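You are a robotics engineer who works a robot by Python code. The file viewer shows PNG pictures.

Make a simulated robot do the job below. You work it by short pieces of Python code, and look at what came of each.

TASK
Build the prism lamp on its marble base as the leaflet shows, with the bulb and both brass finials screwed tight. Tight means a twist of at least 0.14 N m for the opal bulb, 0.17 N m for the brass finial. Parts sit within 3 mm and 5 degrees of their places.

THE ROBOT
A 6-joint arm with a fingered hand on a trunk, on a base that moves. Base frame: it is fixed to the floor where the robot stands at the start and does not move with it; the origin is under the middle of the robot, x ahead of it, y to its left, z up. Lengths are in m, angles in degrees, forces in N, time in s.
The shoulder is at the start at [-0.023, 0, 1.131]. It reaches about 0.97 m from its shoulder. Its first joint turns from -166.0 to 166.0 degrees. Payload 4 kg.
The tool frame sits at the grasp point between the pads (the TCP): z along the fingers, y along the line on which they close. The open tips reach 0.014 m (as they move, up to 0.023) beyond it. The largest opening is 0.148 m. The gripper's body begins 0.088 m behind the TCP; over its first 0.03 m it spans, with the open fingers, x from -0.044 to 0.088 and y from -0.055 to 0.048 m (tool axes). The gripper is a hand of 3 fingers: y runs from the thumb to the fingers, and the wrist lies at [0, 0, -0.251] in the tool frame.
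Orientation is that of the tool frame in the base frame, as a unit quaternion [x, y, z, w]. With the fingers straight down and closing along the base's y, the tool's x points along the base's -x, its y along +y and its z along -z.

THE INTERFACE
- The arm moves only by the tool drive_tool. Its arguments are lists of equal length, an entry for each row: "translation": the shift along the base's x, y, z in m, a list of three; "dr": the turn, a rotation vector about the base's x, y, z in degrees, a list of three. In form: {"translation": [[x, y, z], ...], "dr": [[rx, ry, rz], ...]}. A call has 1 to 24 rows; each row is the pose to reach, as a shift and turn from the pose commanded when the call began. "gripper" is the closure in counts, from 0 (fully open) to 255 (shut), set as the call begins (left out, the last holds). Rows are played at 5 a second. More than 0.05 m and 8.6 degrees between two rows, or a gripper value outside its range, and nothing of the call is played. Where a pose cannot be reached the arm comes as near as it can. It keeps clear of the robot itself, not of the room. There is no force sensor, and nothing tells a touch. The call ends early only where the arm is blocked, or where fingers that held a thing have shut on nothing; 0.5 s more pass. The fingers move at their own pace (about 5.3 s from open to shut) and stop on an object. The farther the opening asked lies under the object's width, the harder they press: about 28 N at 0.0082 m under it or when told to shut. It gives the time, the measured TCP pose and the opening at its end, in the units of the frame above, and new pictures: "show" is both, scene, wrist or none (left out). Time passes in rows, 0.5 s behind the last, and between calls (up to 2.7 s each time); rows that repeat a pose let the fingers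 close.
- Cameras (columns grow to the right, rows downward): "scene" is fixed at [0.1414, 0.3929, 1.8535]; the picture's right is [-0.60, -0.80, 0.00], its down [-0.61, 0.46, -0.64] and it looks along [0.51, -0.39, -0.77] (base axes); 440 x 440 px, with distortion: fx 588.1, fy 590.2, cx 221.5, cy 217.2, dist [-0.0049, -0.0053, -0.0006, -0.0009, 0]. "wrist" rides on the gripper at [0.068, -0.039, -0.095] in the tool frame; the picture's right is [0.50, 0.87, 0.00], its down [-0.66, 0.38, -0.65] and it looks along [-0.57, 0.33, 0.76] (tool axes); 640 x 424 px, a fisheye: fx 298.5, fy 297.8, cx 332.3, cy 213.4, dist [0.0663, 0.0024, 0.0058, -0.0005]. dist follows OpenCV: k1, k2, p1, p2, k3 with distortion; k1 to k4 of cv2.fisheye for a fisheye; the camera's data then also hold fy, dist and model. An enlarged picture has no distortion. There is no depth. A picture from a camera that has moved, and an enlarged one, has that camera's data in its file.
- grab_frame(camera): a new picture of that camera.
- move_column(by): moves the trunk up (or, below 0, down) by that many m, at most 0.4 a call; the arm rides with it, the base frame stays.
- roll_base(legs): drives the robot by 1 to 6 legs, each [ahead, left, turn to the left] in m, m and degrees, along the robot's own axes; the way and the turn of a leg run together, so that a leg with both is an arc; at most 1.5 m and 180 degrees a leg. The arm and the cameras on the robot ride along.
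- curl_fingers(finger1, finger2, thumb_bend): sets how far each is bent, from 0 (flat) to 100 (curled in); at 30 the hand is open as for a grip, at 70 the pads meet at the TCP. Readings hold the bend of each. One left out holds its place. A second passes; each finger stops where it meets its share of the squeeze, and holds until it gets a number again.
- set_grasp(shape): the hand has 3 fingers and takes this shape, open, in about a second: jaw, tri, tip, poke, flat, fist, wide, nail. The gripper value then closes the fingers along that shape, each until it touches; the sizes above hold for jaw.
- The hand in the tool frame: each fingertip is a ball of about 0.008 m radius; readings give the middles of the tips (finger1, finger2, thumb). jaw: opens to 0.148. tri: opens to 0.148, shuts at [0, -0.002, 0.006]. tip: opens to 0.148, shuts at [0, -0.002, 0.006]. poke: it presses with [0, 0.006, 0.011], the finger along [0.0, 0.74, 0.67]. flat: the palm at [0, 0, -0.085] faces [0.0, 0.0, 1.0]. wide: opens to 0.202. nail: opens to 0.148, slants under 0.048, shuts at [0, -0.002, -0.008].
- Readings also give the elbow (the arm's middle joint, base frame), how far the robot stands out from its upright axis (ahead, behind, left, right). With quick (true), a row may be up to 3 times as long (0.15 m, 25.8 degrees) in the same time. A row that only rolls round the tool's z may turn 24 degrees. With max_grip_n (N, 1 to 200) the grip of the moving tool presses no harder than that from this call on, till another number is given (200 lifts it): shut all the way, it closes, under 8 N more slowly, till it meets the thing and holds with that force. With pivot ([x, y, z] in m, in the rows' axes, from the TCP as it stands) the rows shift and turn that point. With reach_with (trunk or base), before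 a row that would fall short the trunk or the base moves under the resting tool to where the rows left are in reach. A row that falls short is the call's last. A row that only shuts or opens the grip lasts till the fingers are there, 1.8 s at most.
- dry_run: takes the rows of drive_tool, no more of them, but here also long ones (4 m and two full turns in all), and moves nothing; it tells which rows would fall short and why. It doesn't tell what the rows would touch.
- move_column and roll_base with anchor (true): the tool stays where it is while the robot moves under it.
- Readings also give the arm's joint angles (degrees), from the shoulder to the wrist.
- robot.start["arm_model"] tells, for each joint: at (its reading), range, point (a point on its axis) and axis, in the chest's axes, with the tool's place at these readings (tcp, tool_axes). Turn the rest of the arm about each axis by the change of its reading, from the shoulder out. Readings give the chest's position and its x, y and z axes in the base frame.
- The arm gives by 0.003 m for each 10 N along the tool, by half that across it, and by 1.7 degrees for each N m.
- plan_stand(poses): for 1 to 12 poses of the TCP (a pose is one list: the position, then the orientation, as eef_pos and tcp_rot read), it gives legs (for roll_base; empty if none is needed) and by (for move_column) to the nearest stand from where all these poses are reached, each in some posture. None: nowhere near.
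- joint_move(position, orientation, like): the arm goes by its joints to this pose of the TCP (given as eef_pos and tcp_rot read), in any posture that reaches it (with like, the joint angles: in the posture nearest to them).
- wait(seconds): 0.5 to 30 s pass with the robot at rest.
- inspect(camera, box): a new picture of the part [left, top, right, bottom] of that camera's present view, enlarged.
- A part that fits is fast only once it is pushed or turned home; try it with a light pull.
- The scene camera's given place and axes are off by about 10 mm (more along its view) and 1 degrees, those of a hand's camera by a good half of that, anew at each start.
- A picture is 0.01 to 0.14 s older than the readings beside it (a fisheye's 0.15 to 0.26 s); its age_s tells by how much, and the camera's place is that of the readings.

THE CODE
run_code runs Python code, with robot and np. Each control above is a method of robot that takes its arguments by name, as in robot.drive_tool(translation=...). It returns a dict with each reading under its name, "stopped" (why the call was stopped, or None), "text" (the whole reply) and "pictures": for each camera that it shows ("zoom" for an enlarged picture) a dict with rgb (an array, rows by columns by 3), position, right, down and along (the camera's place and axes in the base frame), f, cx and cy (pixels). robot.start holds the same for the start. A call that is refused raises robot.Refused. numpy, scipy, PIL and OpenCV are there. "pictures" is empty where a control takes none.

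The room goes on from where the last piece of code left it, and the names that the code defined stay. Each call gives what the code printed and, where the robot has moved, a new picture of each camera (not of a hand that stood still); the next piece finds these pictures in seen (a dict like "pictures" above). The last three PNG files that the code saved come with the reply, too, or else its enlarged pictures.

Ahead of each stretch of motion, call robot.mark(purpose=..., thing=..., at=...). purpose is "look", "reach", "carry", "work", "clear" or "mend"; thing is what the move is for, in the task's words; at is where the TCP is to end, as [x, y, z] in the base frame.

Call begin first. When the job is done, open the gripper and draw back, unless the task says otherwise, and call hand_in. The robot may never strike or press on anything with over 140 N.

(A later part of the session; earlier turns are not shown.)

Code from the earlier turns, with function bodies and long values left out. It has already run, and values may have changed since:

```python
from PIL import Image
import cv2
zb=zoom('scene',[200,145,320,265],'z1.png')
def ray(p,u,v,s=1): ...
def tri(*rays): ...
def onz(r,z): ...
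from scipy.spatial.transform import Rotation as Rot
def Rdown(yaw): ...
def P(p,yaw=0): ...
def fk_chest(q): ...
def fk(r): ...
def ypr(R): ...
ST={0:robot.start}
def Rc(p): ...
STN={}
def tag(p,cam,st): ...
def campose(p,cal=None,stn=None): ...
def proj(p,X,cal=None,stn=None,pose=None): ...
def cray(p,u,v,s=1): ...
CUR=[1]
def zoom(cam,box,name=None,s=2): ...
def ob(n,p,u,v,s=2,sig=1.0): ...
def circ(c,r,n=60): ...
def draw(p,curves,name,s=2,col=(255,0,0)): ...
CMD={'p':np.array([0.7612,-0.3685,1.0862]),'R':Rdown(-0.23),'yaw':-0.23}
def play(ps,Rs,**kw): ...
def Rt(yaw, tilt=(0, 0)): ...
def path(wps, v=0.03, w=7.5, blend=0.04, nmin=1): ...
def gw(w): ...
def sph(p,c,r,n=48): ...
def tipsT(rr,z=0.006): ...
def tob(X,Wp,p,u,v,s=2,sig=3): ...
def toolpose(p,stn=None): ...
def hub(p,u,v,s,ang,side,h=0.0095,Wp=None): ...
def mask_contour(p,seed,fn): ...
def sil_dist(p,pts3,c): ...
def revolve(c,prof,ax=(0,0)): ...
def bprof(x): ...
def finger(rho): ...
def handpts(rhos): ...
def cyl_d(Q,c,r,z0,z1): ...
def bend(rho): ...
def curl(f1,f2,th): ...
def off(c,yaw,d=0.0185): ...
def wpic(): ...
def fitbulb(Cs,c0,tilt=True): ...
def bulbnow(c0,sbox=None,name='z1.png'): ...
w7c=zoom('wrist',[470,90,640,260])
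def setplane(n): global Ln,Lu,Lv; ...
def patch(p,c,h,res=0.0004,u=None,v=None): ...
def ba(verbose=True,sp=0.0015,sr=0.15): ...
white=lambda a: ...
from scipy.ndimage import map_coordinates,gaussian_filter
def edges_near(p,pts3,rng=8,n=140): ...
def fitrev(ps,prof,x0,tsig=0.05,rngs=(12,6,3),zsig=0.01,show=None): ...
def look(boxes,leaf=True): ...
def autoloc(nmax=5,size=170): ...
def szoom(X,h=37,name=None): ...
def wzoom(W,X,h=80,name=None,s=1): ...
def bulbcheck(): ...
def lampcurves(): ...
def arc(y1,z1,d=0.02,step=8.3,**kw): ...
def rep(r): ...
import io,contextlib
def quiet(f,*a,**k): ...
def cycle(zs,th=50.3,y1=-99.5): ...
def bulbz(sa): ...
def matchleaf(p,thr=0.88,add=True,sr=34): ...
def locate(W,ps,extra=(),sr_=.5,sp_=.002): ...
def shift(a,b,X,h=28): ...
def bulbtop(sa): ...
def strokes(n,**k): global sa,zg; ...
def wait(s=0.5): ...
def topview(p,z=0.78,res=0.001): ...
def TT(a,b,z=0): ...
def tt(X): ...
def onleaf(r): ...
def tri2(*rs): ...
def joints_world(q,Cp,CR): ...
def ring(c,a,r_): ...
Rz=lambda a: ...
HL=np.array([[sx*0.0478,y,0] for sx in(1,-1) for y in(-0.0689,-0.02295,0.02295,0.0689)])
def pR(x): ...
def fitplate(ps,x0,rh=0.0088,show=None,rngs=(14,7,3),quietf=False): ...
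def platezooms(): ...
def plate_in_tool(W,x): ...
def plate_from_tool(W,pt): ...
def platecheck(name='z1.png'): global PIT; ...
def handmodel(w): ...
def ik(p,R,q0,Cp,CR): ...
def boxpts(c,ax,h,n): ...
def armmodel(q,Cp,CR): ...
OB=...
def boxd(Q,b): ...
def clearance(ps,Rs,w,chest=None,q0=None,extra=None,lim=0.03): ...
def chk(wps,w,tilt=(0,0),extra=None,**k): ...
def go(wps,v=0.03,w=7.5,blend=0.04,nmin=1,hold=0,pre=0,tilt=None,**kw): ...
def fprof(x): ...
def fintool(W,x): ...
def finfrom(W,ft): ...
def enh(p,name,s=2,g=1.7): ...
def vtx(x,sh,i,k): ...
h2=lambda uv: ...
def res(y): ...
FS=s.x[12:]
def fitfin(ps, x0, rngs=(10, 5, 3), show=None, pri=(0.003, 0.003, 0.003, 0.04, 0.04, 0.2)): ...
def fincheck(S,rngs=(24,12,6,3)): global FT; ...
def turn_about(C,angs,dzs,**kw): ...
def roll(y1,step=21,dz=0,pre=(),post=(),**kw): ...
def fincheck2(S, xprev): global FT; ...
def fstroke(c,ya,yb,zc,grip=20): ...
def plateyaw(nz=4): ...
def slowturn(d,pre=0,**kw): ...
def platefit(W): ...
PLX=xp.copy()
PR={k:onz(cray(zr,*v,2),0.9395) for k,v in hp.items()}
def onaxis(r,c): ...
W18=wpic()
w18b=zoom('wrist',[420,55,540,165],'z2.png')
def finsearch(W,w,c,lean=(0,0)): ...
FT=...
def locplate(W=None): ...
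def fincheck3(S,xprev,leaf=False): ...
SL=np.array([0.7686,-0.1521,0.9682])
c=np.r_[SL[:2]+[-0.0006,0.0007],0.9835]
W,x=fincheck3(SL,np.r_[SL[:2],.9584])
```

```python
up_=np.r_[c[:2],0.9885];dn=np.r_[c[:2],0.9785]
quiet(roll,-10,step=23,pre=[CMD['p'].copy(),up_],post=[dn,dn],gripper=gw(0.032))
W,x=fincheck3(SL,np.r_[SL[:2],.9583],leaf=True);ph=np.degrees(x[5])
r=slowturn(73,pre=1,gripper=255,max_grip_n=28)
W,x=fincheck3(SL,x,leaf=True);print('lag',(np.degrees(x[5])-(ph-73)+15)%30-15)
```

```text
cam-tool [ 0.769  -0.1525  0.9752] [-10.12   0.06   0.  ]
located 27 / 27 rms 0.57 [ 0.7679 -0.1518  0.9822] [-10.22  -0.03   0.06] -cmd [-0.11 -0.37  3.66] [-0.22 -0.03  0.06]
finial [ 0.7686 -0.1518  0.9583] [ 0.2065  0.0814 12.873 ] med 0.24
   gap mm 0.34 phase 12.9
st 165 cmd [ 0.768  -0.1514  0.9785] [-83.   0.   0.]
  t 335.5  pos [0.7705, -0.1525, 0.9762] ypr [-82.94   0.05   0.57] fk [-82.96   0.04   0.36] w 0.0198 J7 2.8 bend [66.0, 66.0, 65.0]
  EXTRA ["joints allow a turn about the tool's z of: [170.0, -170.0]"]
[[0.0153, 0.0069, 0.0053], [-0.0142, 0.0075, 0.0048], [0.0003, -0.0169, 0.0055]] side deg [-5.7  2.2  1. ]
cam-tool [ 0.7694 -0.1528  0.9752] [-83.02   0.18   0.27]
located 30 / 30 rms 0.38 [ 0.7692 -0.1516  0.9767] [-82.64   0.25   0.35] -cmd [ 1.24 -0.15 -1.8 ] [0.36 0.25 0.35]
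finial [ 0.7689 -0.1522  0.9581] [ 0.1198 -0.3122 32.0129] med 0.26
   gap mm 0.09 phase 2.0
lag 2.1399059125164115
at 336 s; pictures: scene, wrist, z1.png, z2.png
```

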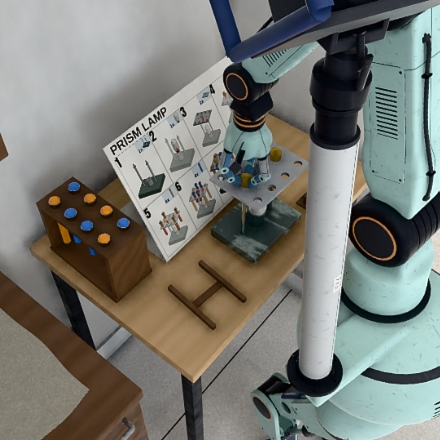

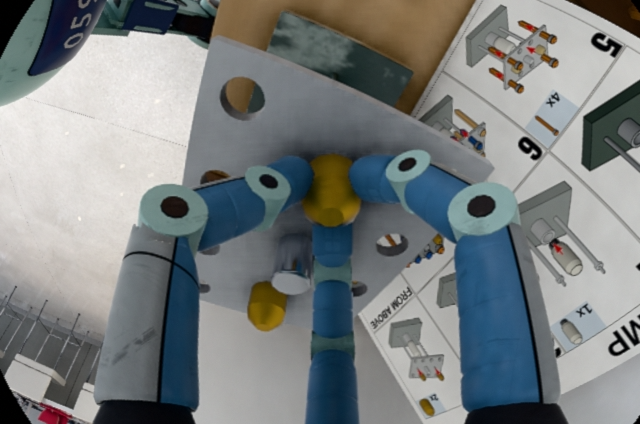

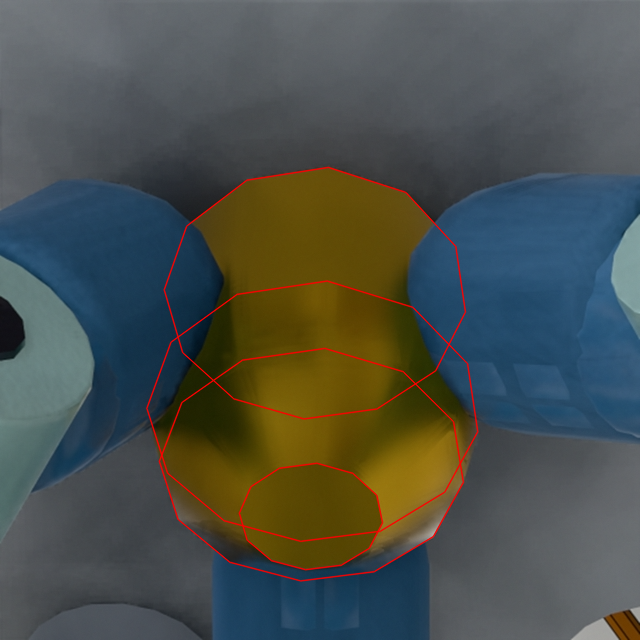

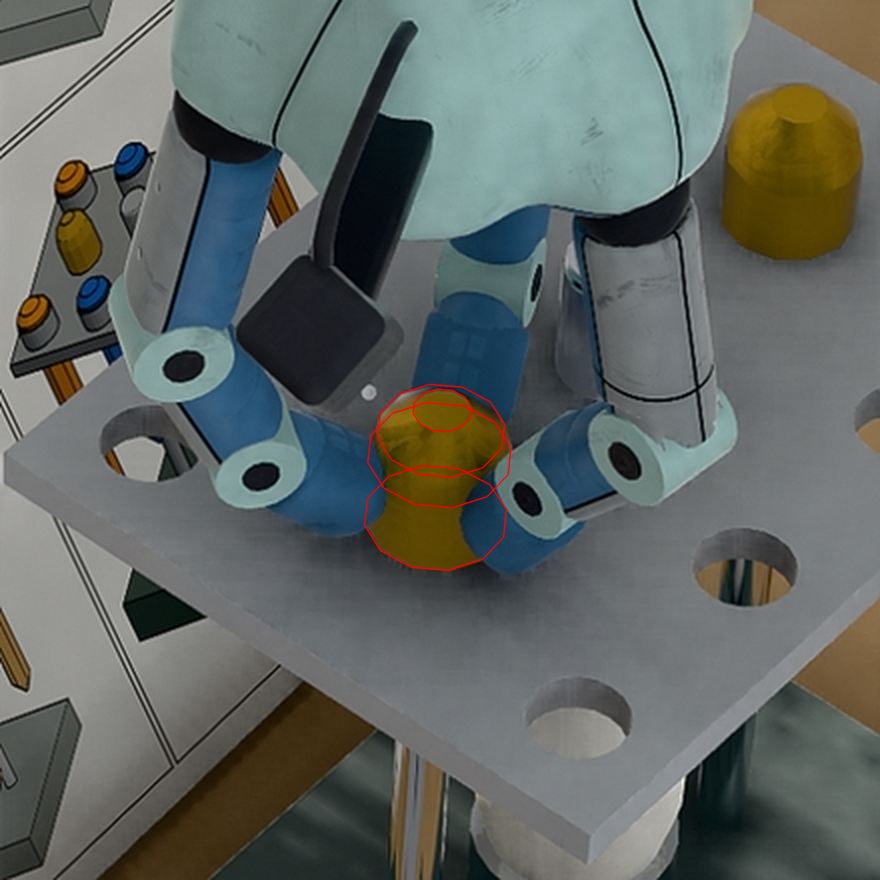

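```python
ph=np.degrees(x[5])
quiet(roll,-12,step=23,pre=[CMD['p'].copy()],gripper=gw(0.030))
r=slowturn(36,pre=1,gripper=255,max_grip_n=40)
W,x=fincheck3(SL,x,leaf=True);print('lag',(np.degrees(x[5])-(ph-36)+5)%30-5);yl=ypr(Rot.from_matrix(toolpose(W)[0]))[0];rl=r
```

```text
st 167 cmd [ 0.768  -0.1514  0.9785] [-48.   0.   0.]
  t 340.6  pos [0.7706, -0.1531, 0.9767] ypr [-47.8   -0.01   0.26] fk [-47.78   0.08   0.12] w 0.0215 J7 -33.0 bend [66.0, 67.0, 64.0]
  EXTRA ["joints allow a turn about the tool's z of: [200.0, -140.0]"]
[[0.016, 0.0061, 0.0053], [-0.0119, 0.009, 0.0038], [-0.0003, -0.0169, 0.0049]] side deg [-9.1 -7.1 -1. ]
cam-tool [ 0.7699 -0.1522  0.975 ] [-47.83   0.09   0.13]
located 19 / 19 rms 0.38 [ 0.769  -0.1521  0.9769] [-47.58   0.04   0.22] -cmd [ 1.03 -0.7  -1.57] [0.42 0.04 0.22]
finial [ 0.7689 -0.152   0.9582] [ 0.0215 -0.1753 13.055 ] med 0.4
   gap mm 0.19 phase 13.1
lag 17.042081857493585
at 341 s; pictures: scene, wrist, z1.png, z2.png
```

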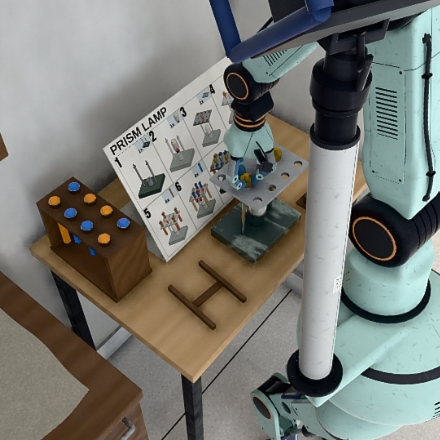

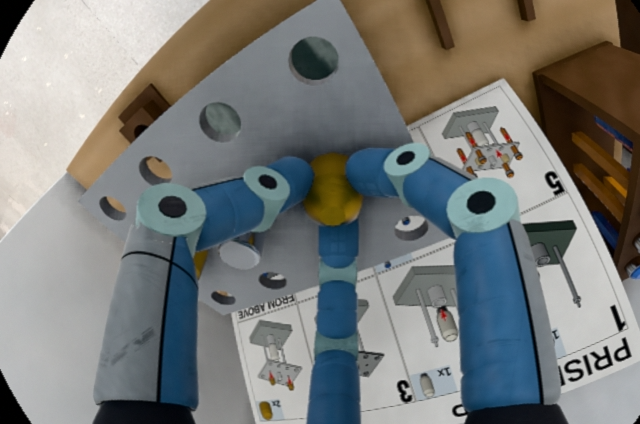

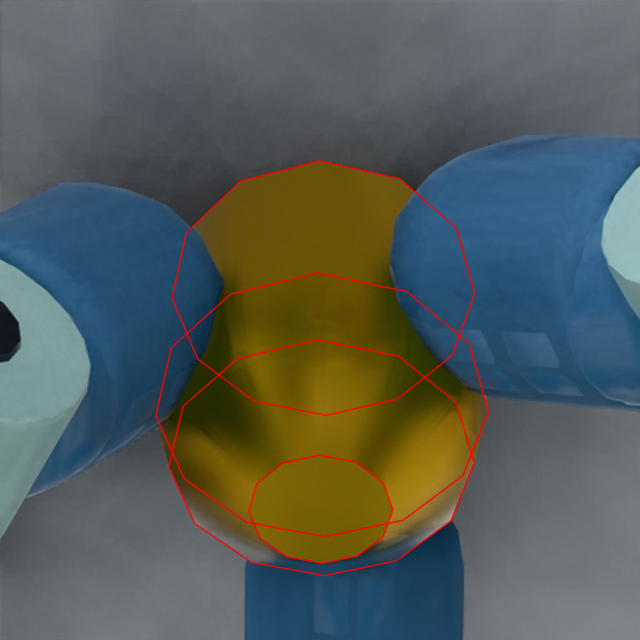

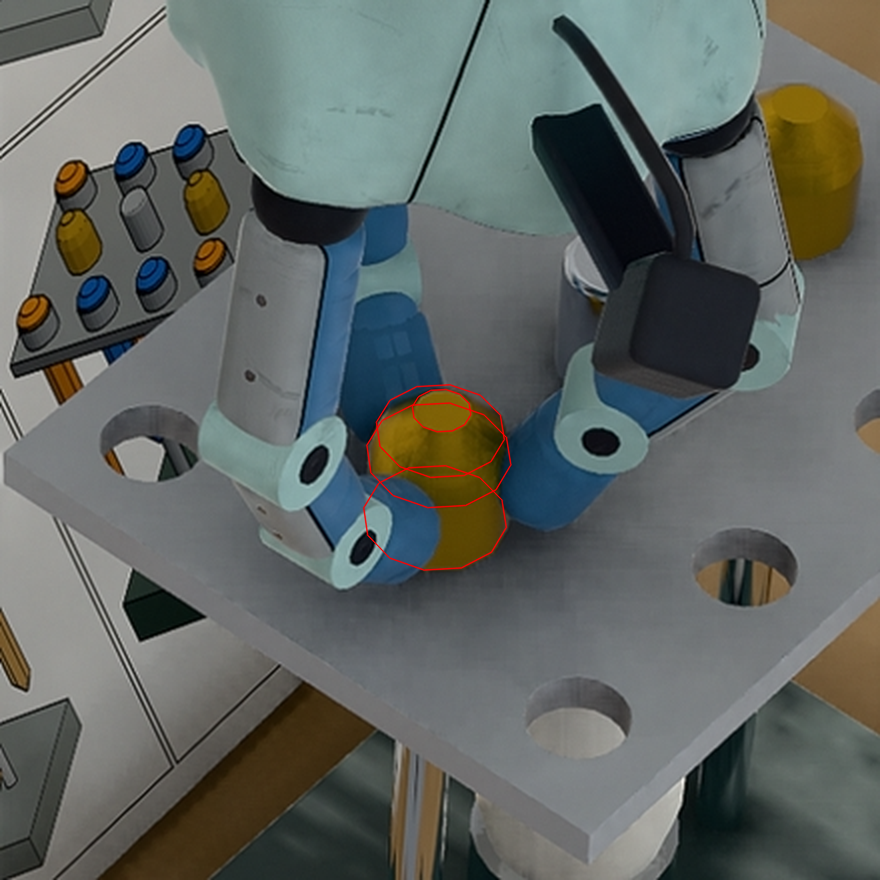

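```python
ph=np.degrees(x[5])
r=slowturn(24)
W,x=fincheck3(SL,x,leaf=True);print('turned',(ph-np.degrees(x[5]))%30);yl=ypr(Rot.from_matrix(toolpose(W)[0]))[0];rl=r
```

```text
st 168 cmd [ 0.768  -0.1514  0.9785] [-72.   0.   0.]
  t 342.3  pos [0.7703, -0.1514, 0.9761] ypr [-71.29   0.16   0.03] fk [-71.32   0.2   -0.03] w 0.0221 J7 -9.7 bend [67.0, 66.0, 64.0]
  EXTRA ["joints allow a turn about the tool's z of: [180.0, -160.0]"]
[[0.0138, 0.0062, 0.004], [-0.0133, 0.0092, 0.005], [-0.0003, -0.0169, 0.0049]] side deg [-5.8 -4.7 -1. ]
cam-tool [ 0.7686 -0.1521  0.9756] [-71.33   0.22   0.02]
located 24 / 24 rms 0.39 [ 0.7687 -0.1508  0.9763] [-71.31   0.39  -0.04] -cmd [ 0.74  0.56 -2.16] [ 0.69  0.39 -0.04]
finial [ 0.7689 -0.1523  0.958 ] [ 0.1254 -0.3444 22.899 ] med 0.24
   gap mm 0.0 phase 22.9
turned 20.156075234766682
at 342 s; pictures: scene, wrist, z1.png, z2.png
```

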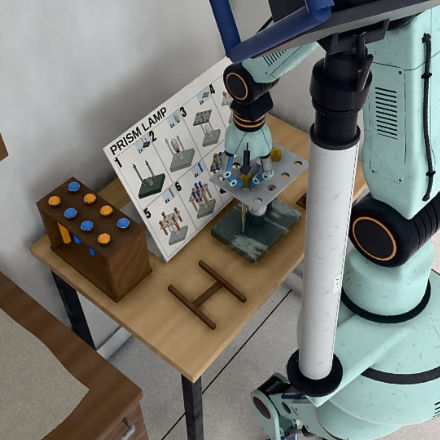

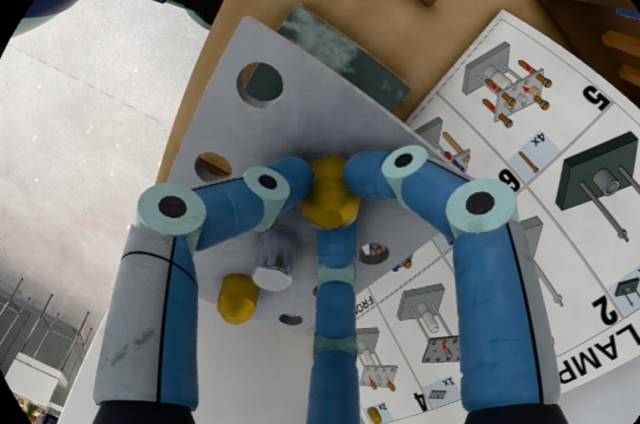

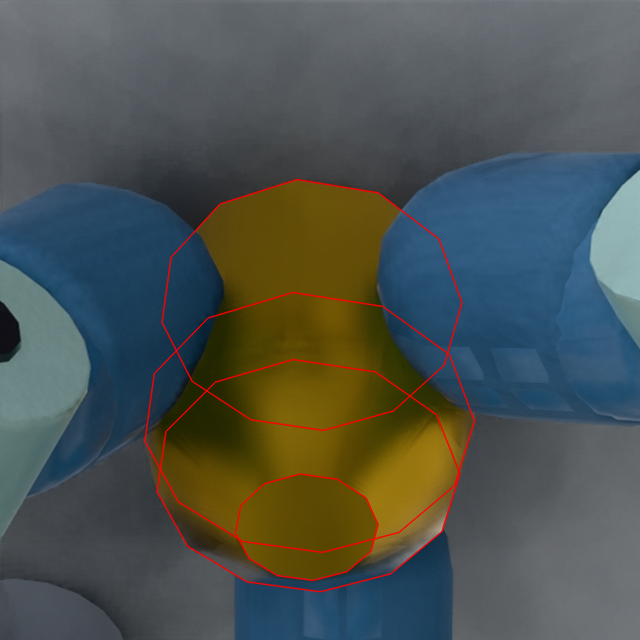

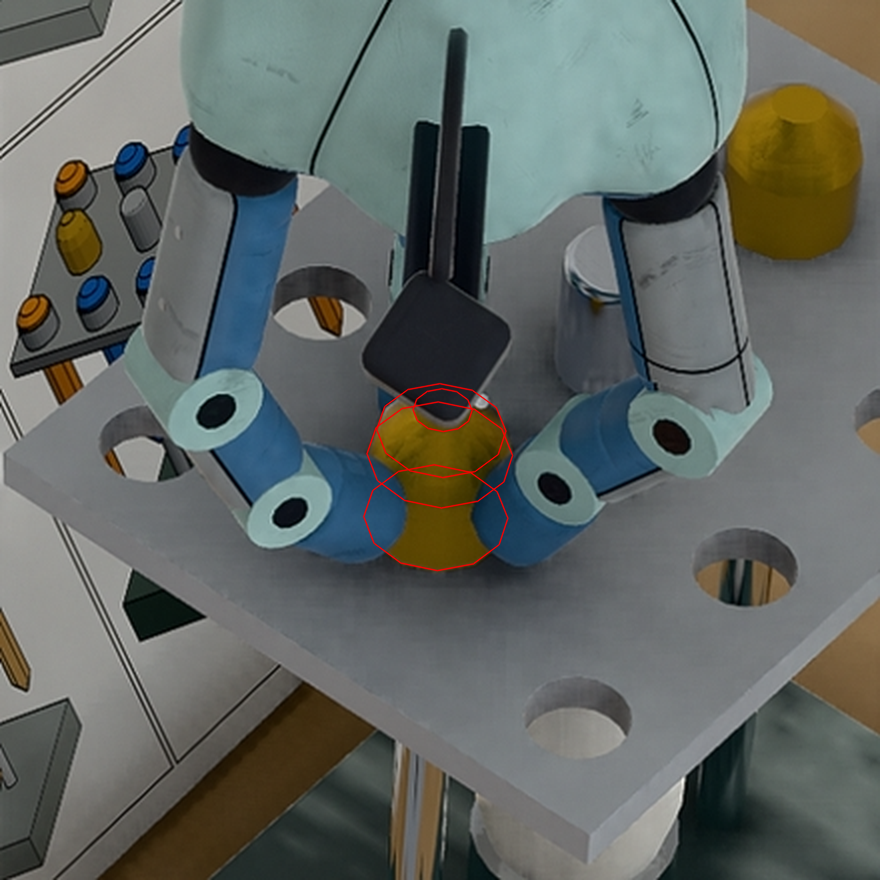

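```python
robot.mark(purpose='clear',thing='brass finial',at=[SL[0],SL[1],1.03])
r=play([CMD['p']]*2,[CMD['R']]*2,gripper=gw(0.034))
W,x=fincheck3(SL,x,leaf=True);yu=ypr(Rot.from_matrix(toolpose(W)[0]))[0];print('spring-back',yl-yu,'twist',(yl-yu)/1.7,'readings',ypr(fk(rl)[1])[0]-ypr(fk(r)[1])[0])
xp=platefit(W)
```

```text
st 169 cmd [ 0.768  -0.1514  0.9785] [-72.   0.   0.]
  t 343.5  pos [0.7697, -0.1511, 0.9785] ypr [-71.86   0.32   0.05] fk [-71.85   0.27   0.04] w 0.0349 J7 -8.9 bend [61.0, 61.0, 60.0]
  EXTRA ["joints allow a turn about the tool's z of: [180.0, -160.0]"]
cam-tool [ 0.7694 -0.1506  0.9782] [-71.89   0.29   0.06]
located 23 / 23 rms 0.38 [ 0.7687 -0.1497  0.9786] [-71.96   0.35   0.05] -cmd [0.68 1.74 0.12] [0.04 0.35 0.05]
finial [ 0.7688 -0.152   0.9582] [-0.0699 -0.3851 23.3938] med 0.3
   gap mm 0.19 phase 23.4
spring-back 0.6499999999999915 twist 0.38235294117646557 readings 0.5300000000000011
plate [ 0.7798 -0.2002  0.9581] lean/yaw [-0.0483 -0.4241 12.0837] dr 0.08 n 108 med 0.37
at 344 s; pictures: scene, wrist, z1.png, z2.png
```

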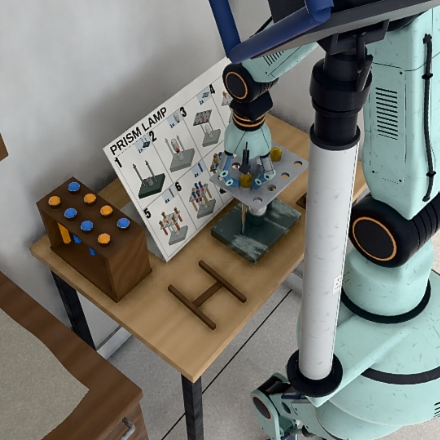

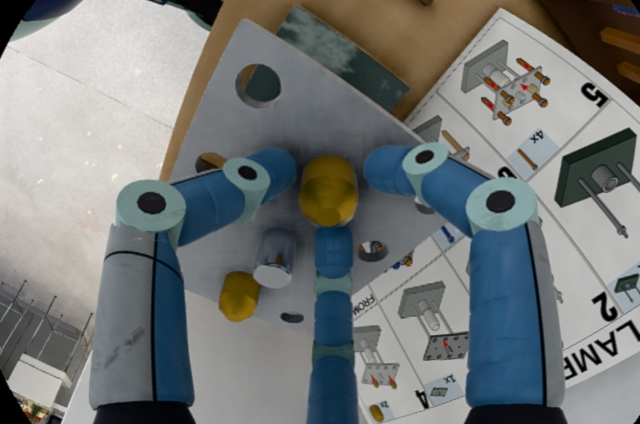

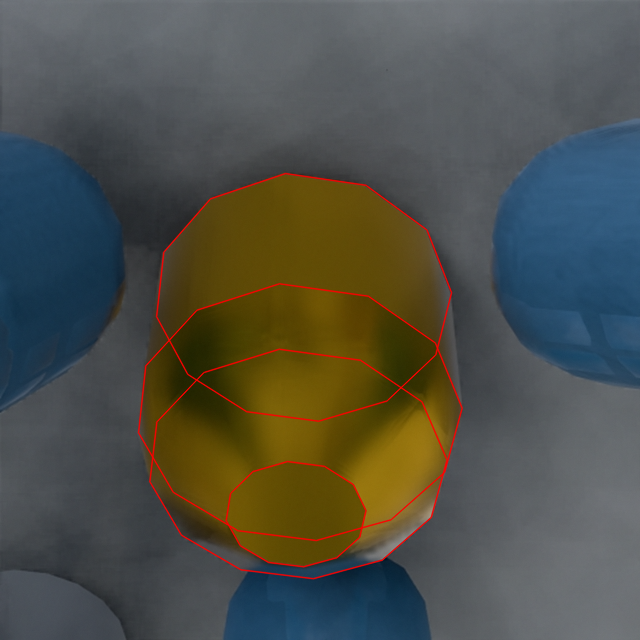

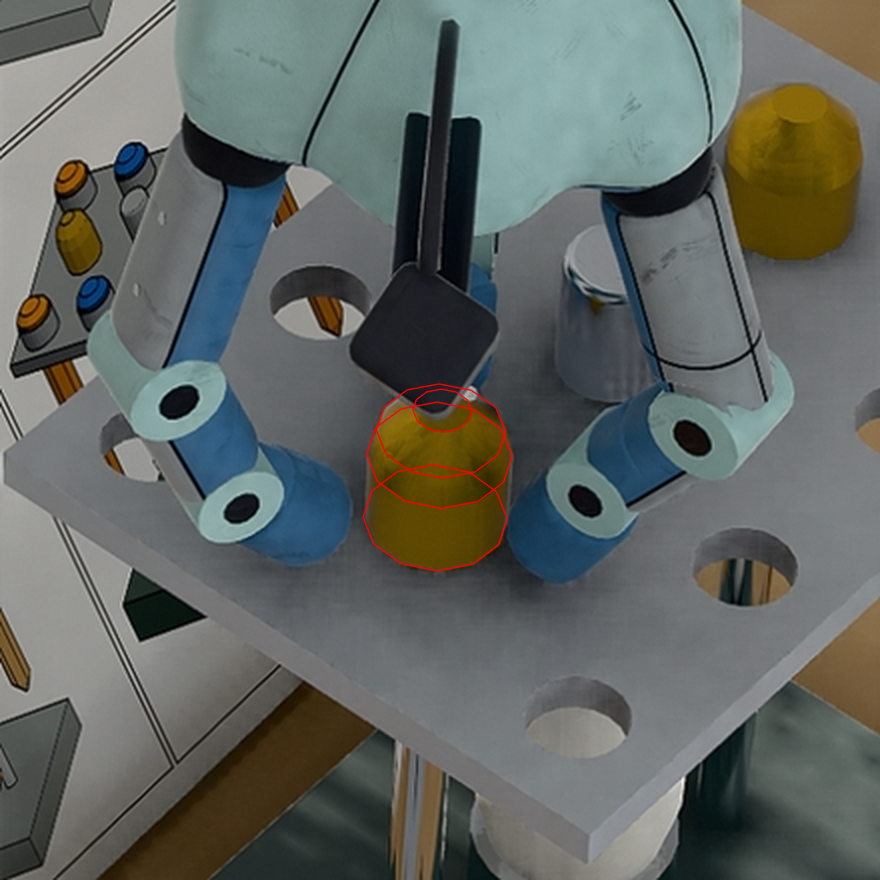

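```python
def rect(p,c,h=0.06,res=0.00012):
    g=np.arange(-h,h,res);X=c+g[None,:,None]*Lu-g[:,None,None]*Lv;uv=proj(p,X.reshape(-1,3)).reshape(len(g),len(g),2).astype(np.float32);return cv2.remap(p['rgb'],uv[...,0],uv[...,1],cv2.INTER_CUBIC)
cc=onleaf(cray(zb,175,160,2));Image.fromarray(rect(w7c,cc,0.05,0.0001)).save('z1.png')
def hprof(x): return [(0,x[0]),(x[1],x[0]),(x[2],x[3]),(0.0185,x[4])]
HP=hprof([.012,.013,.0145,.011,.0055])
cs=[circ(np.r_[v[:2],.921+z],r_) for v in PR.values() for z,r_ in HP]
sR=zoom('scene',[62,185,140,255]);draw(sR,cs,'z2.png')
STN[W18['st']]=np.r_[0,0,0,-.001,-.0035,.001]
for n,vs in (('a_r2',[(179,675),(229,615),(296,615)]),('a_r1',[(586,470),(647,401),(721,402),(598,536)])):
    Q=np.array([onz(cray(w18b,*v,2),.796) for v in vs]);print(n,[np.round([np.degrees(np.arctan2(*(q-PR[n])[1::-1])),np.linalg.norm((q-PR[n])[:2])*1e3],1) for q in Q],np.degrees(np.arctan2(*np.diff(Q[:3],axis=0)[:,1::-1].T)))
```

```text
a_r2 [array([-12. ,  10.6]), array([-63.8,   9.1]), array([-126.1,    7. ])] [-136.8491  163.1577]
a_r1 [array([-12.5,  10.5]), array([-64.7,   9.3]), array([-128.6,    7.3]), array([37.5, 10.3])] [-136.1123  162.527 ]
at 344 s; pictures: z1.png, z2.png
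```

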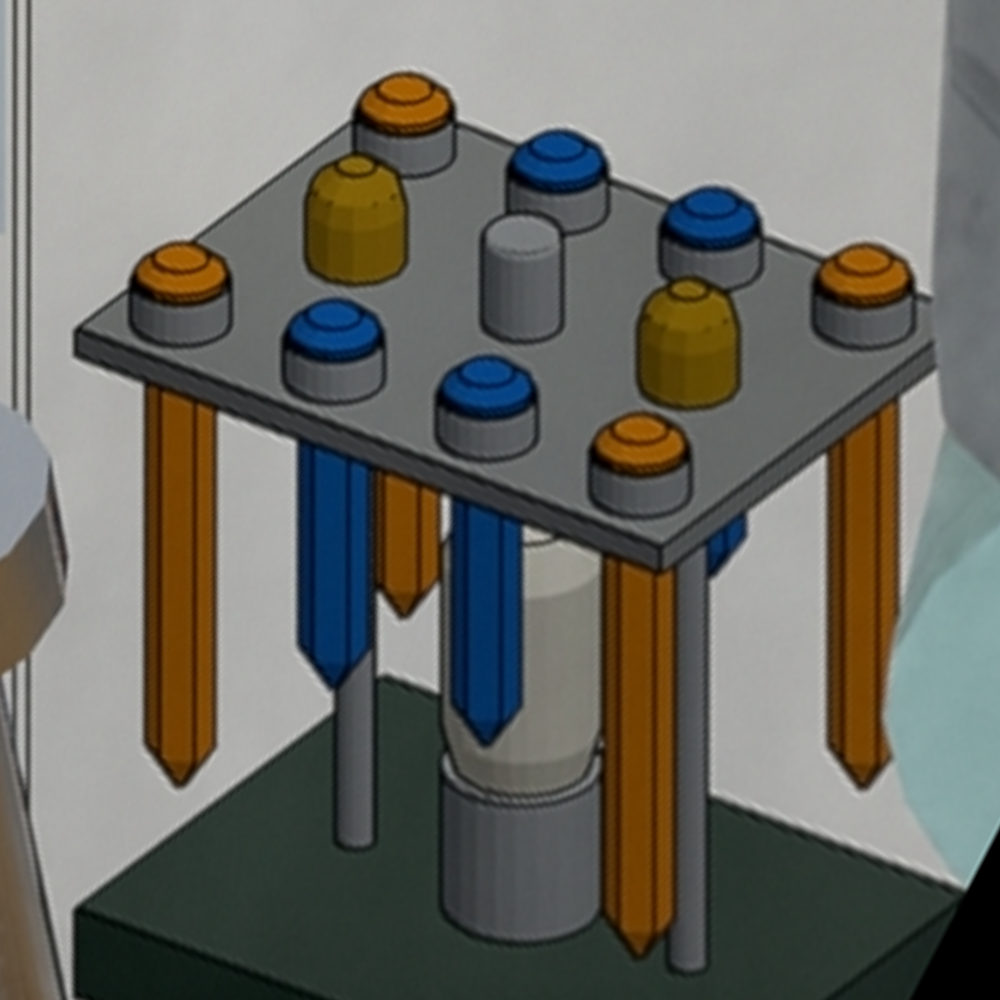

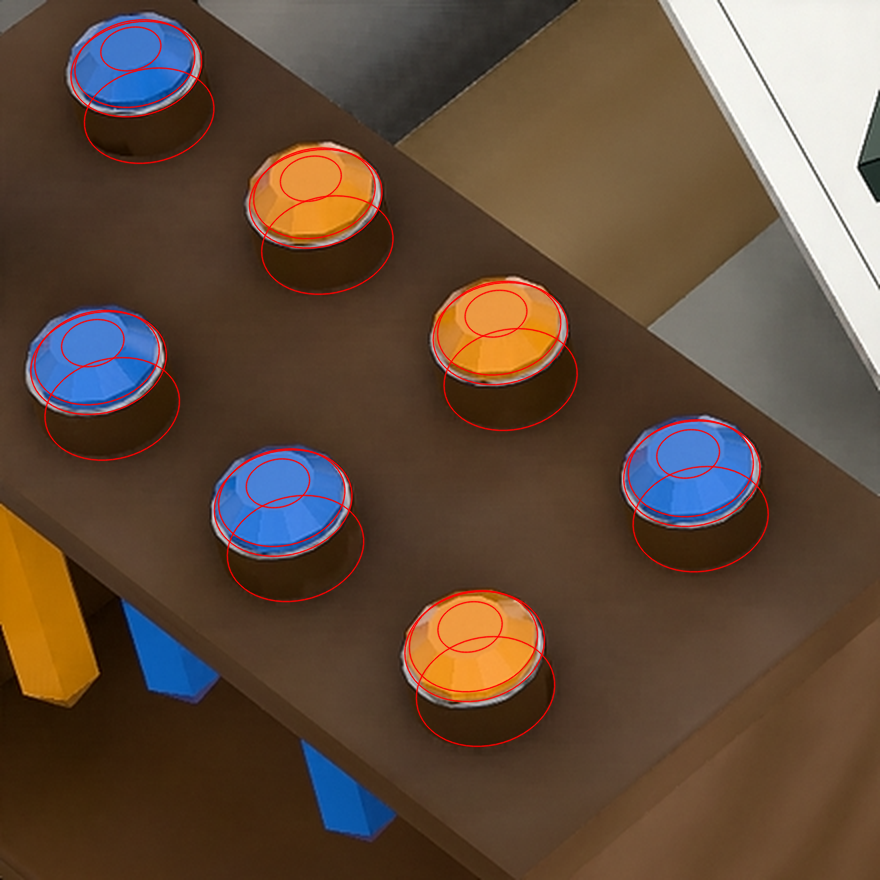

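```python
import inspect as _insp
sR=szoom(np.array([0.914,0.138,0.87]),h=60,name='sR.png')
sP=szoom(np.array([0.78,-0.2,0.90]),h=70,name='sP.png')
```

```text
at 344 s; pictures: sR.png, sP.png
```

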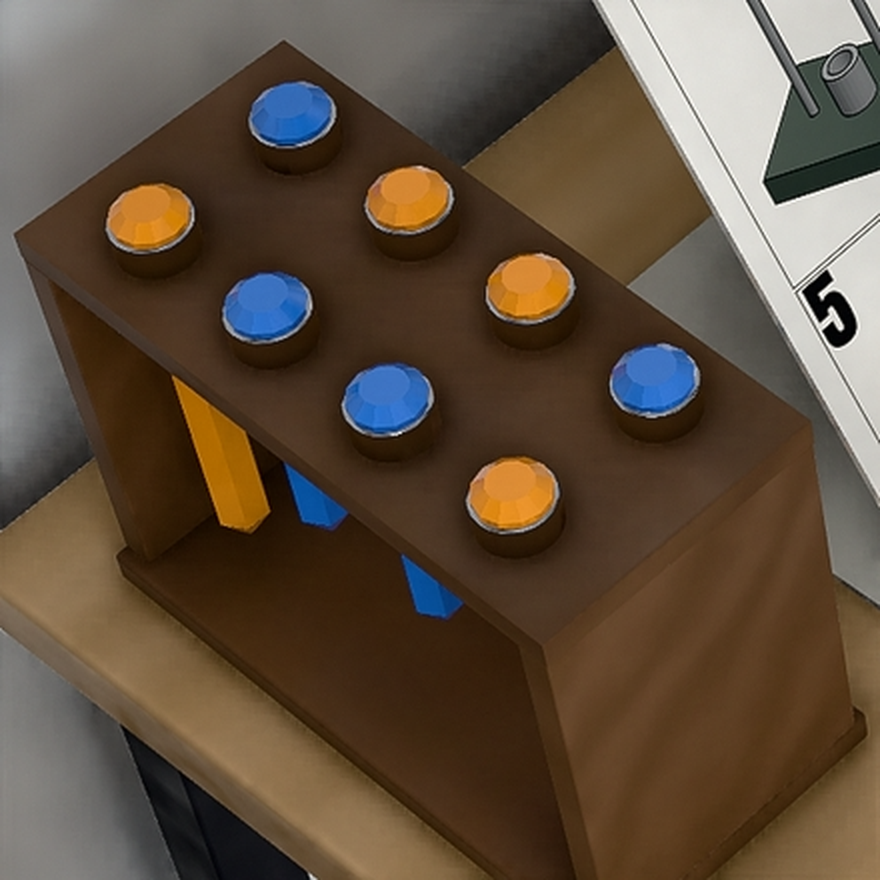

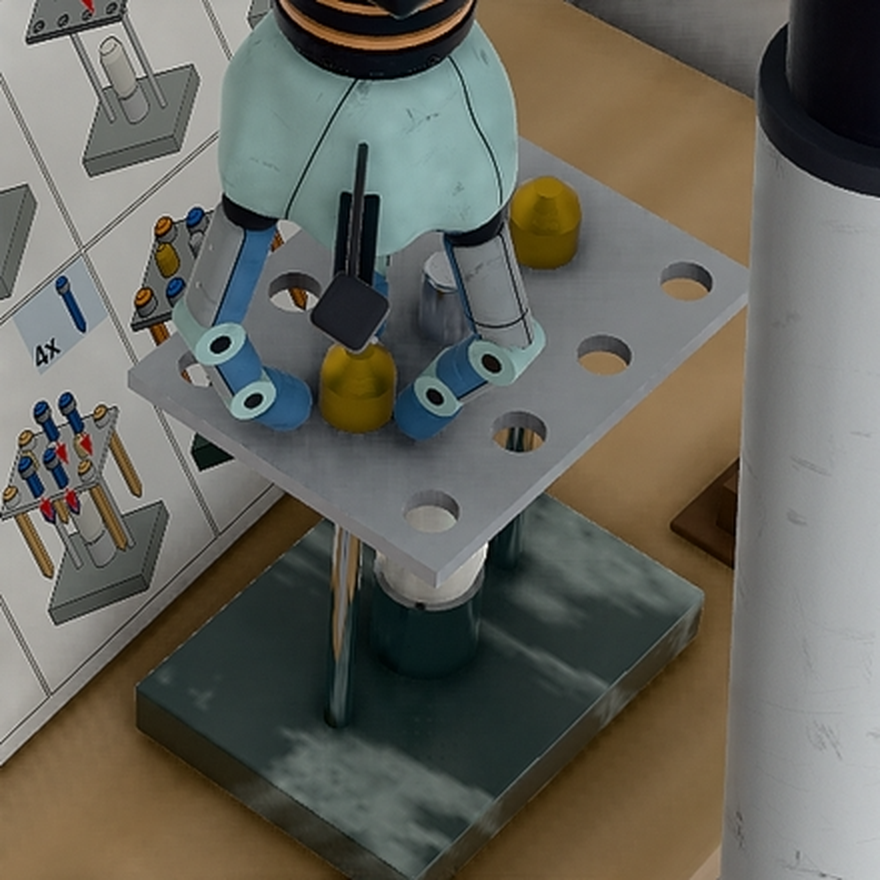

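```python
HW=pR(PLX).apply(HL)+PLX[:3];print(HW)
CY={'fin1':(0.7903,-0.2495,.0125,.975),'fin2':(0.7688,-0.1520,.0125,.975),'fin1t':(0.7903,-0.2495,.007,.985),'fin2t':(0.7688,-0.1520,.007,.985),'knob':(0.7798,-0.2003,.009,.985)}
def cyld(Q,c):
    dr=np.hypot(Q[:,0]-c[0],Q[:,1]-c[1])-c[2];dz=Q[:,2]-c[3]
    return (np.where((dr>0)&(dz>0),np.hypot(dr,dz),np.maximum(dr,dz))-Q[:,3]).min()
def handat(p,yaw,w):
    H=handmodel(w).copy();H[:,:3]=Rdown(yaw).apply(H[:,:3])+p;return H
yaws=np.arange(-92,60,15)
print('yaw      ',yaws)
for n,P_ in PR.items():
    o=[];l=[]
    for y in yaws:
        H=handat(np.r_[P_[:2],.9345],y,.034)
        o.append(min(min(cyld(H,(q[0],q[1],.012,.935)),cyld(H,(q[0],q[1],.007,.9395))) for m,q in PR.items() if m!=n));l.append(min(boxd(H,OB['leaflet']),boxd(H,OB['wall'])))
    print(n,np.round(np.array(o)*1e3).astype(int),' leaf/wall',np.round(np.array(l)*1e3).astype(int))
for i in range(8):
    o=[]
    for y in yaws-1:
        H=handat(np.r_[HW[i,:2],.972],y,.034)
        o.append(min([min(cyld(H,(q[0],q[1],.012,.972)),cyld(H,(q[0],q[1],.007,.977))) for m,q in enumerate(HW) if m!=i and (i in(1,2,5,6) or m in (0,3,4,7))]+[cyld(H,c) for c in CY.values()]))
    print('hole',i,np.round(np.array(o)*1e3).astype(int))
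print(handmodel(.024)[[40,42,44,89,134]],handmodel(.034)[[40,42,44,89,134]])
print(ST[CUR[0]]['text'])
print(FT)
```

```text
[[ 0.8411 -0.2575  0.9583]
 [ 0.8314 -0.2126  0.9584]
 [ 0.8217 -0.1678  0.9584]
 [ 0.8119 -0.1228  0.9584]
 [ 0.7477 -0.2778  0.9582]
 [ 0.738  -0.2329  0.9582]
 [ 0.7283 -0.188   0.9582]
 [ 0.7185 -0.1431  0.9582]]
yaw       [-92 -77 -62 -47 -32 -17  -2  13  28  43  58]
b_r0 [12  6 -1 -3 -2 -5 -2  5 12  6 -1]  leaf/wall [39 34 33 37 45 55 53 46 39 34 33]
a_r1 [-2 -5 -2 -3 -2 -5 -2  5 -2 -5 -2]  leaf/wall [ 8  7 15 27 34 29 20 13  8  7 15]
a_r2 [-2 -5 -2 -3 -2 -5 -2  5 -2 -5 -2]  leaf/wall [10 15 15 15 15  8  2  4 10 15 14]
b_r3 [-2 -5 -2 -3  0  7 12  5 -2 -5 -2]  leaf/wall [25 25 25 25 23 21 24 21  4 -7  3]
a_l0 [ 0  7 12  5 -2 -5 -2 -3  0  7 12]  leaf/wall [74 72 75 82 93 95 87 80 74 72 75]
b_l1 [-2 -5 -2  5 -2 -5 -2 -3 -2 -5 -2]  leaf/wall [55 59 67 77 77 73 63 57 55 59 63]
b_l2 [-2 -5 -2  5 -2 -5 -2 -3 -2 -5 -2]  leaf/wall [57 66 66 66 66 59 53 52 57 45 26]
a_l3 [-2 -5 -2  5 13  7  0 -3 -2 -5 -2]  leaf/wall [54 54 54 47 41 39 40 45 40 24 20]
hole 0 [-6  1  9 18 20 11  2 -4 -6  1  9]
hole 1 [-4  3 -4 -7 -4  3 -4 -7 -4  3 -4]
hole 2 [-4  3 -4 -7 -4  3 -4 -7 -4  3 -4]
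hole 3 [10  2 -5 -4  2 11 20 19 10  2 -5]
hole 4 [ 2 10 19 18  9  1 -6 -5  2 10 19]
hole 5 [-4  3 -4 -7 -4  3 -4 -7 -4  3 -4]
hole 6 [-4  3 -4 -7 -4  3 -4 -7 -4  3 -4]
hole 7 [19 10  1 -5 -5  1  9 18 19 10  1]
[[ 0.0219  0.0126  0.0007  0.0095]
 [ 0.0198  0.0115  0.0033  0.0095]
 [ 0.0178  0.0103  0.006   0.008 ]
 [-0.0178  0.0103  0.006   0.008 ]
 [-0.     -0.0206  0.006   0.008 ]] [[ 0.0262  0.0151  0.0006  0.0095]
 [ 0.0243  0.014   0.0033  0.0095]
 [ 0.0223  0.0129  0.006   0.008 ]
 [-0.0223  0.0129  0.006   0.008 ]
 [-0.     -0.0258  0.006   0.008 ]]
t: 343.5
eef_pos: [0.7697, -0.1511, 0.9785]
tcp_rot: [0.587, 0.81, -0.002, -0.002]
width: 0.0349
shape: jaw
bend: [61.0, 61.0, 60.0]
fingertips: [[0.0214, 0.0119, 0.0063], [-0.022, 0.0131, 0.0057], [0.0, -0.0255, 0.0052]]
joint angles: [-8.0, 2.5, 0.0, 136.1, -1.8, 34.5, -8.9]
elbow: [0.5488, -0.1864, 1.4924]
joints allow a turn about the tool's z of: [180.0, -160.0]
trunk travel left (down, up): [-0.28, 0.037]
robot x, y, heading: [0.4695, -0.1936, -0.3]
stands out: [0.355, 0.274, 0.35, 0.26]
chest position: [0.4169, -0.1913, 1.1351]
chest axes: [[0.9919, -0.0031, -0.1266], [0.0031, 1.0, 0.0], [0.1266, -0.0004, 0.9919]]
(array([ 0.0021, -0.0013,  0.0197]), array([[ 0.8903, -0.4397, -0.1182],
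       [-0.4371, -0.8981,  0.0486],
       [-0.1275,  0.0084, -0.9918]]))
at 344 s; pictures: none, as the robot has not moved
```

```python
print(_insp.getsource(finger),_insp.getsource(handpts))
sH=szoom(np.array([0.769,-0.152,0.99]),h=37)
H=handat(CMD['p']+[.0007,0,0],-72,.0345)
cam=campose(sH) if False else None
cv=[]
o_=np.array(sH['position']);rt=np.array(sH['right']);dn_=np.array(sH['down'])
for q in H[:135][2::3]:
    a=np.linspace(0,2*np.pi,24);cv.append(q[:3]+q[3]*(np.cos(a)[:,None]*rt+np.sin(a)[:,None]*dn_))
draw(sH,cv,'z1.png',2)
Image.fromarray(sH['rgb']).resize((880,880),Image.LANCZOS).save('z2.png')
```

```text
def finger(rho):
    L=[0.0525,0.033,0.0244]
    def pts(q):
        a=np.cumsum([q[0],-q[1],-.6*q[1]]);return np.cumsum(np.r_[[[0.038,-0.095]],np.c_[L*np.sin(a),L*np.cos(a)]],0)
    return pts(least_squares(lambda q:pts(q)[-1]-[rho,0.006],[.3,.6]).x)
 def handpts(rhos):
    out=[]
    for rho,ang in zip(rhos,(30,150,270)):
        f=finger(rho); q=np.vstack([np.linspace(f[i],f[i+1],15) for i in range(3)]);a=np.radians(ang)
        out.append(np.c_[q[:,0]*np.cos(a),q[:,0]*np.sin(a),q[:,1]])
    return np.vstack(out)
at 344 s; pictures: z1.png, z2.png
```

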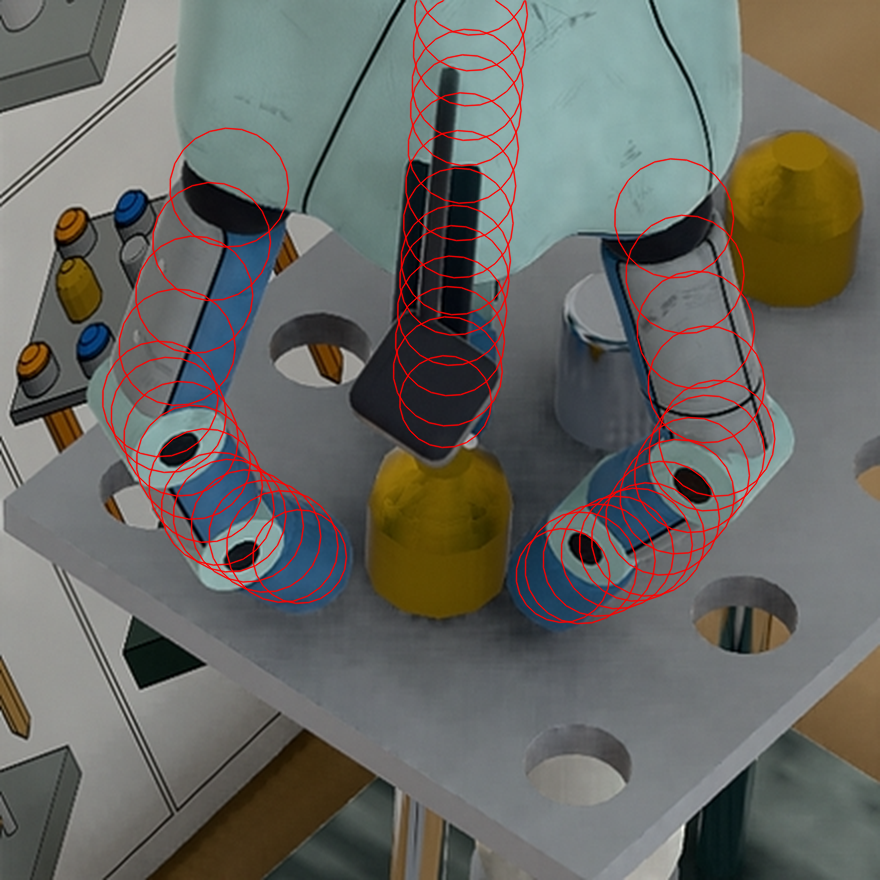

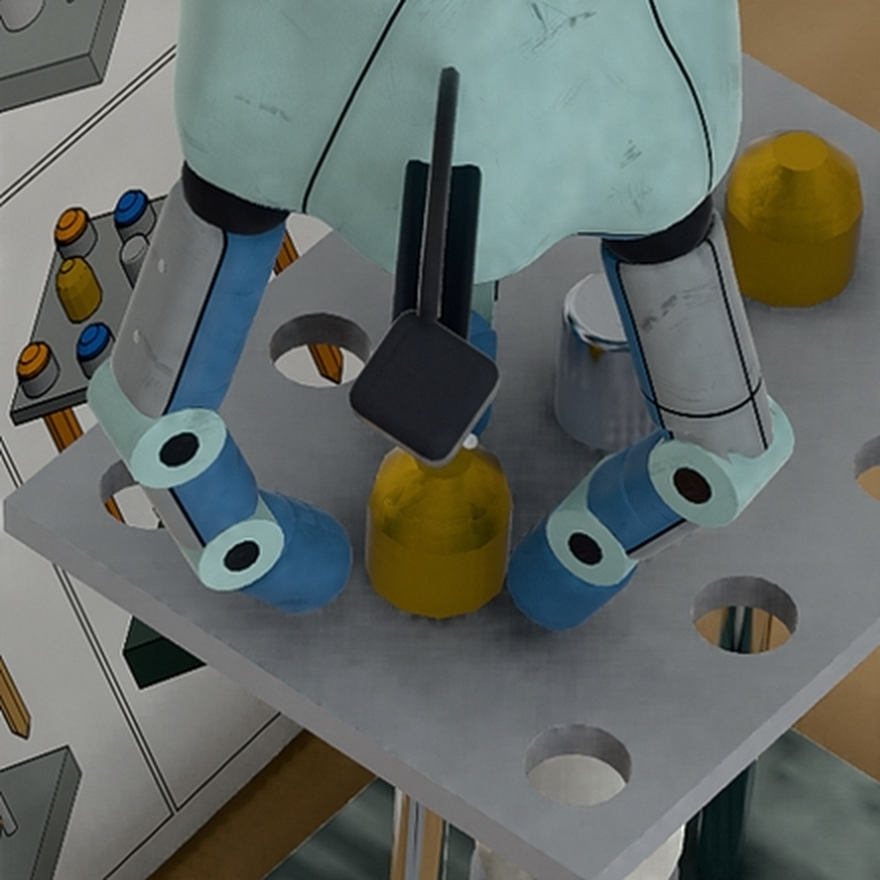

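```python
yaws=np.arange(-110,71,3);WO=.031;ZG=.937;ZS=ZG+.9583-.921
def headd(H,q,zb): return min(cyld(H,(q[0],q[1],.012,zb+.0135)),cyld(H,(q[0],q[1],.009,zb+.016)),cyld(H,(q[0],q[1],.006,zb+.0185)))
DP={};DH={}
for n,P_ in PR.items():
    for y in yaws:
        H=handat(np.r_[P_[:2],ZG],y,WO);d={m:headd(H,q,.921) for m,q in PR.items() if m!=n};d['fix']=min(boxd(H,OB['leaflet']),boxd(H,OB['wall']))-.004;DP[n,y]=d
for i in range(8):
    for y in yaws:
        H=handat(np.r_[HW[i,:2],ZS],y-1,WO);d={m:headd(H,q,.9583) for m,q in enumerate(HW) if m!=i};d['fix']=min(cyld(H,c) for c in CY.values());DH[i,y]=d
def cp(n,y,gone): return min(v for m,v in DP[n,y].items() if m not in gone)
def ch(i,y,there): return min(v for m,v in DH[i,y].items() if m=='fix' or m in there)
# beam search
beam=[(0,[],-72)]
for k in range(8):
    nb=[]
    for c,seq,yl in beam:
        gone=[s[0] for s in seq];there=[s[2] for s in seq]
        for n in PR:
            if n in gone or n[0]!=('a' if k<4 else 'b'): continue
            for y in yaws:
                c1=cp(n,y,gone)
                if c1<.004 or y>50: continue
                for i in ((0,3,4,7) if k<4 else (1,2,5,6)):
                    if i in there: continue
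                    for dy in (-30,30):
                        if y+dy not in yaws or y+dy>50: continue
                        c2=ch(i,y+dy,there)
                        if c2<.003: continue
                        nb.append((c+(.006/c1)**2+(.006/c2)**2+abs(y-yl)/150+(dy>0)*.1+((y+dy-10)/100)**2,seq+[(n,int(y),i,int(y+dy-1),round(c1*1e3,1),round(c2*1e3,1))],y+dy))
    nb.sort(key=lambda t:t[0]);sn={};beam=[]
    for t in nb:
        key=(frozenset(s[0] for s in t[1]),frozenset(s[2] for s in t[1]),t[2]//15)
        if key not in sn: sn[key]=1;beam.append(t)
    beam=beam[:120]
for t in beam[:3]: print(round(t[0],2));[print('  ',s) for s in t[1]]
```

```text
11.3
   ('a_l0', -65, 0, -36, np.float64(14.3), np.float64(21.2))
   ('a_l3', -29, 3, 0, np.float64(14.2), np.float64(21.1))
   ('a_r1', 13, 4, 42, np.float64(6.6), np.float64(10.9))
   ('a_r2', 40, 7, 9, np.float64(9.6), np.float64(16.7))
   ('b_l2', 7, 5, -24, np.float64(9.4), np.float64(6.0))
   ('b_r3', -41, 2, -12, np.float64(21.5), np.float64(6.7))
   ('b_l1', 13, 6, -18, np.float64(32.1), np.float64(3.8))
   ('b_r0', 13, 1, -18, np.float64(44.3), np.float64(3.7))
11.39
   ('a_l0', -65, 0, -36, np.float64(14.3), np.float64(21.2))
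   ('a_l3', -29, 3, 0, np.float64(14.2), np.float64(21.1))
   ('a_r1', 13, 4, 42, np.float64(6.6), np.float64(10.9))
   ('a_r2', 40, 7, 9, np.float64(9.6), np.float64(16.7))
   ('b_l2', 7, 5, -24, np.float64(9.4), np.float64(6.0))
   ('b_r3', -41, 2, -12, np.float64(21.5), np.float64(6.7))
   ('b_l1', 13, 6, -18, np.float64(32.1), np.float64(3.8))
   ('b_r0', 13, 1, 42, np.float64(44.3), np.float64(3.8))
11.93
   ('a_l0', -65, 0, -36, np.float64(14.3), np.float64(21.2))
   ('a_l3', -29, 3, 0, np.float64(14.2), np.float64(21.1))
   ('a_r1', 13, 4, 42, np.float64(6.6), np.float64(10.9))
   ('a_r2', 40, 7, 9, np.float64(9.6), np.float64(16.7))
   ('b_l2', 7, 5, -24, np.float64(9.4), np.float64(6.0))
   ('b_r0', -41, 2, -12, np.float64(35.5), np.float64(6.7))
   ('b_l1', 13, 6, -18, np.float64(53.9), np.float64(3.8))
   ('b_r3', -47, 1, -78, np.float64(20.8), np.float64(3.8))
at 344 s; pictures: none, as the robot has not moved
```

```python
P_=PR['a_l0'];wp=[[.768,-.1514,1.035,-72],[P_[0],P_[1],1.005,-65],[P_[0],P_[1],.960,-65]]
chk(wp,.034,v=.04,blend=.03)
robot.mark(purpose='reach',thing='amber prism',at=[P_[0],P_[1],ZG])
r=go(wp,v=.04,blend=.03,gripper=gw(.031),max_grip_n=15)
W=wpic();w=wzoom(W,P_-[0,0,.008],50);s=szoom(P_)
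x=fitrev([w,s],HP,np.r_[P_[:2],.921,0,0],tsig=.001,zsig=.0005,show=['z1.png','z2.png'])
R_,o_=toolpose(W);print('head rel tool (world axes)',x[:3]-o_, 'tool axes',R_.T@(x[:3]-o_))
```

```text
12 rows
clear mm {'hand-plate': (21.1, 0), 'hand-knob': (10.3, 0), 'hand-heads': (6.0, 11), 'hand-rack': (25.0, 11)} q [-42.1  28.3   0.   99.9  -6.7  46.6  21.3] ikerr 0.0
st 170 cmd [0.8365 0.1464 0.96  ] [-65.   0.   0.]
  t 346.4  pos [0.8387, 0.149, 0.9614] ypr [-65.25   0.1   -0.06] fk [-65.24   0.28   0.  ] w 0.03 J7 21.4 bend [62.0, 62.0, 62.0]
  EXTRA ["joints allow a turn about the tool's z of: [150.0, -190.0]"]
cam-tool [0.838  0.1491 0.9602] [-65.29   0.18  -0.01]
fit [0.8391 0.1461 0.9179] lean [-0.0023  0.0007] med 0.89
head rel tool (world axes) [ 0.001  -0.003  -0.0423] tool axes [-0.0032 -0.0002  0.0423]
at 346 s; pictures: scene, wrist, z1.png, z2.png
```

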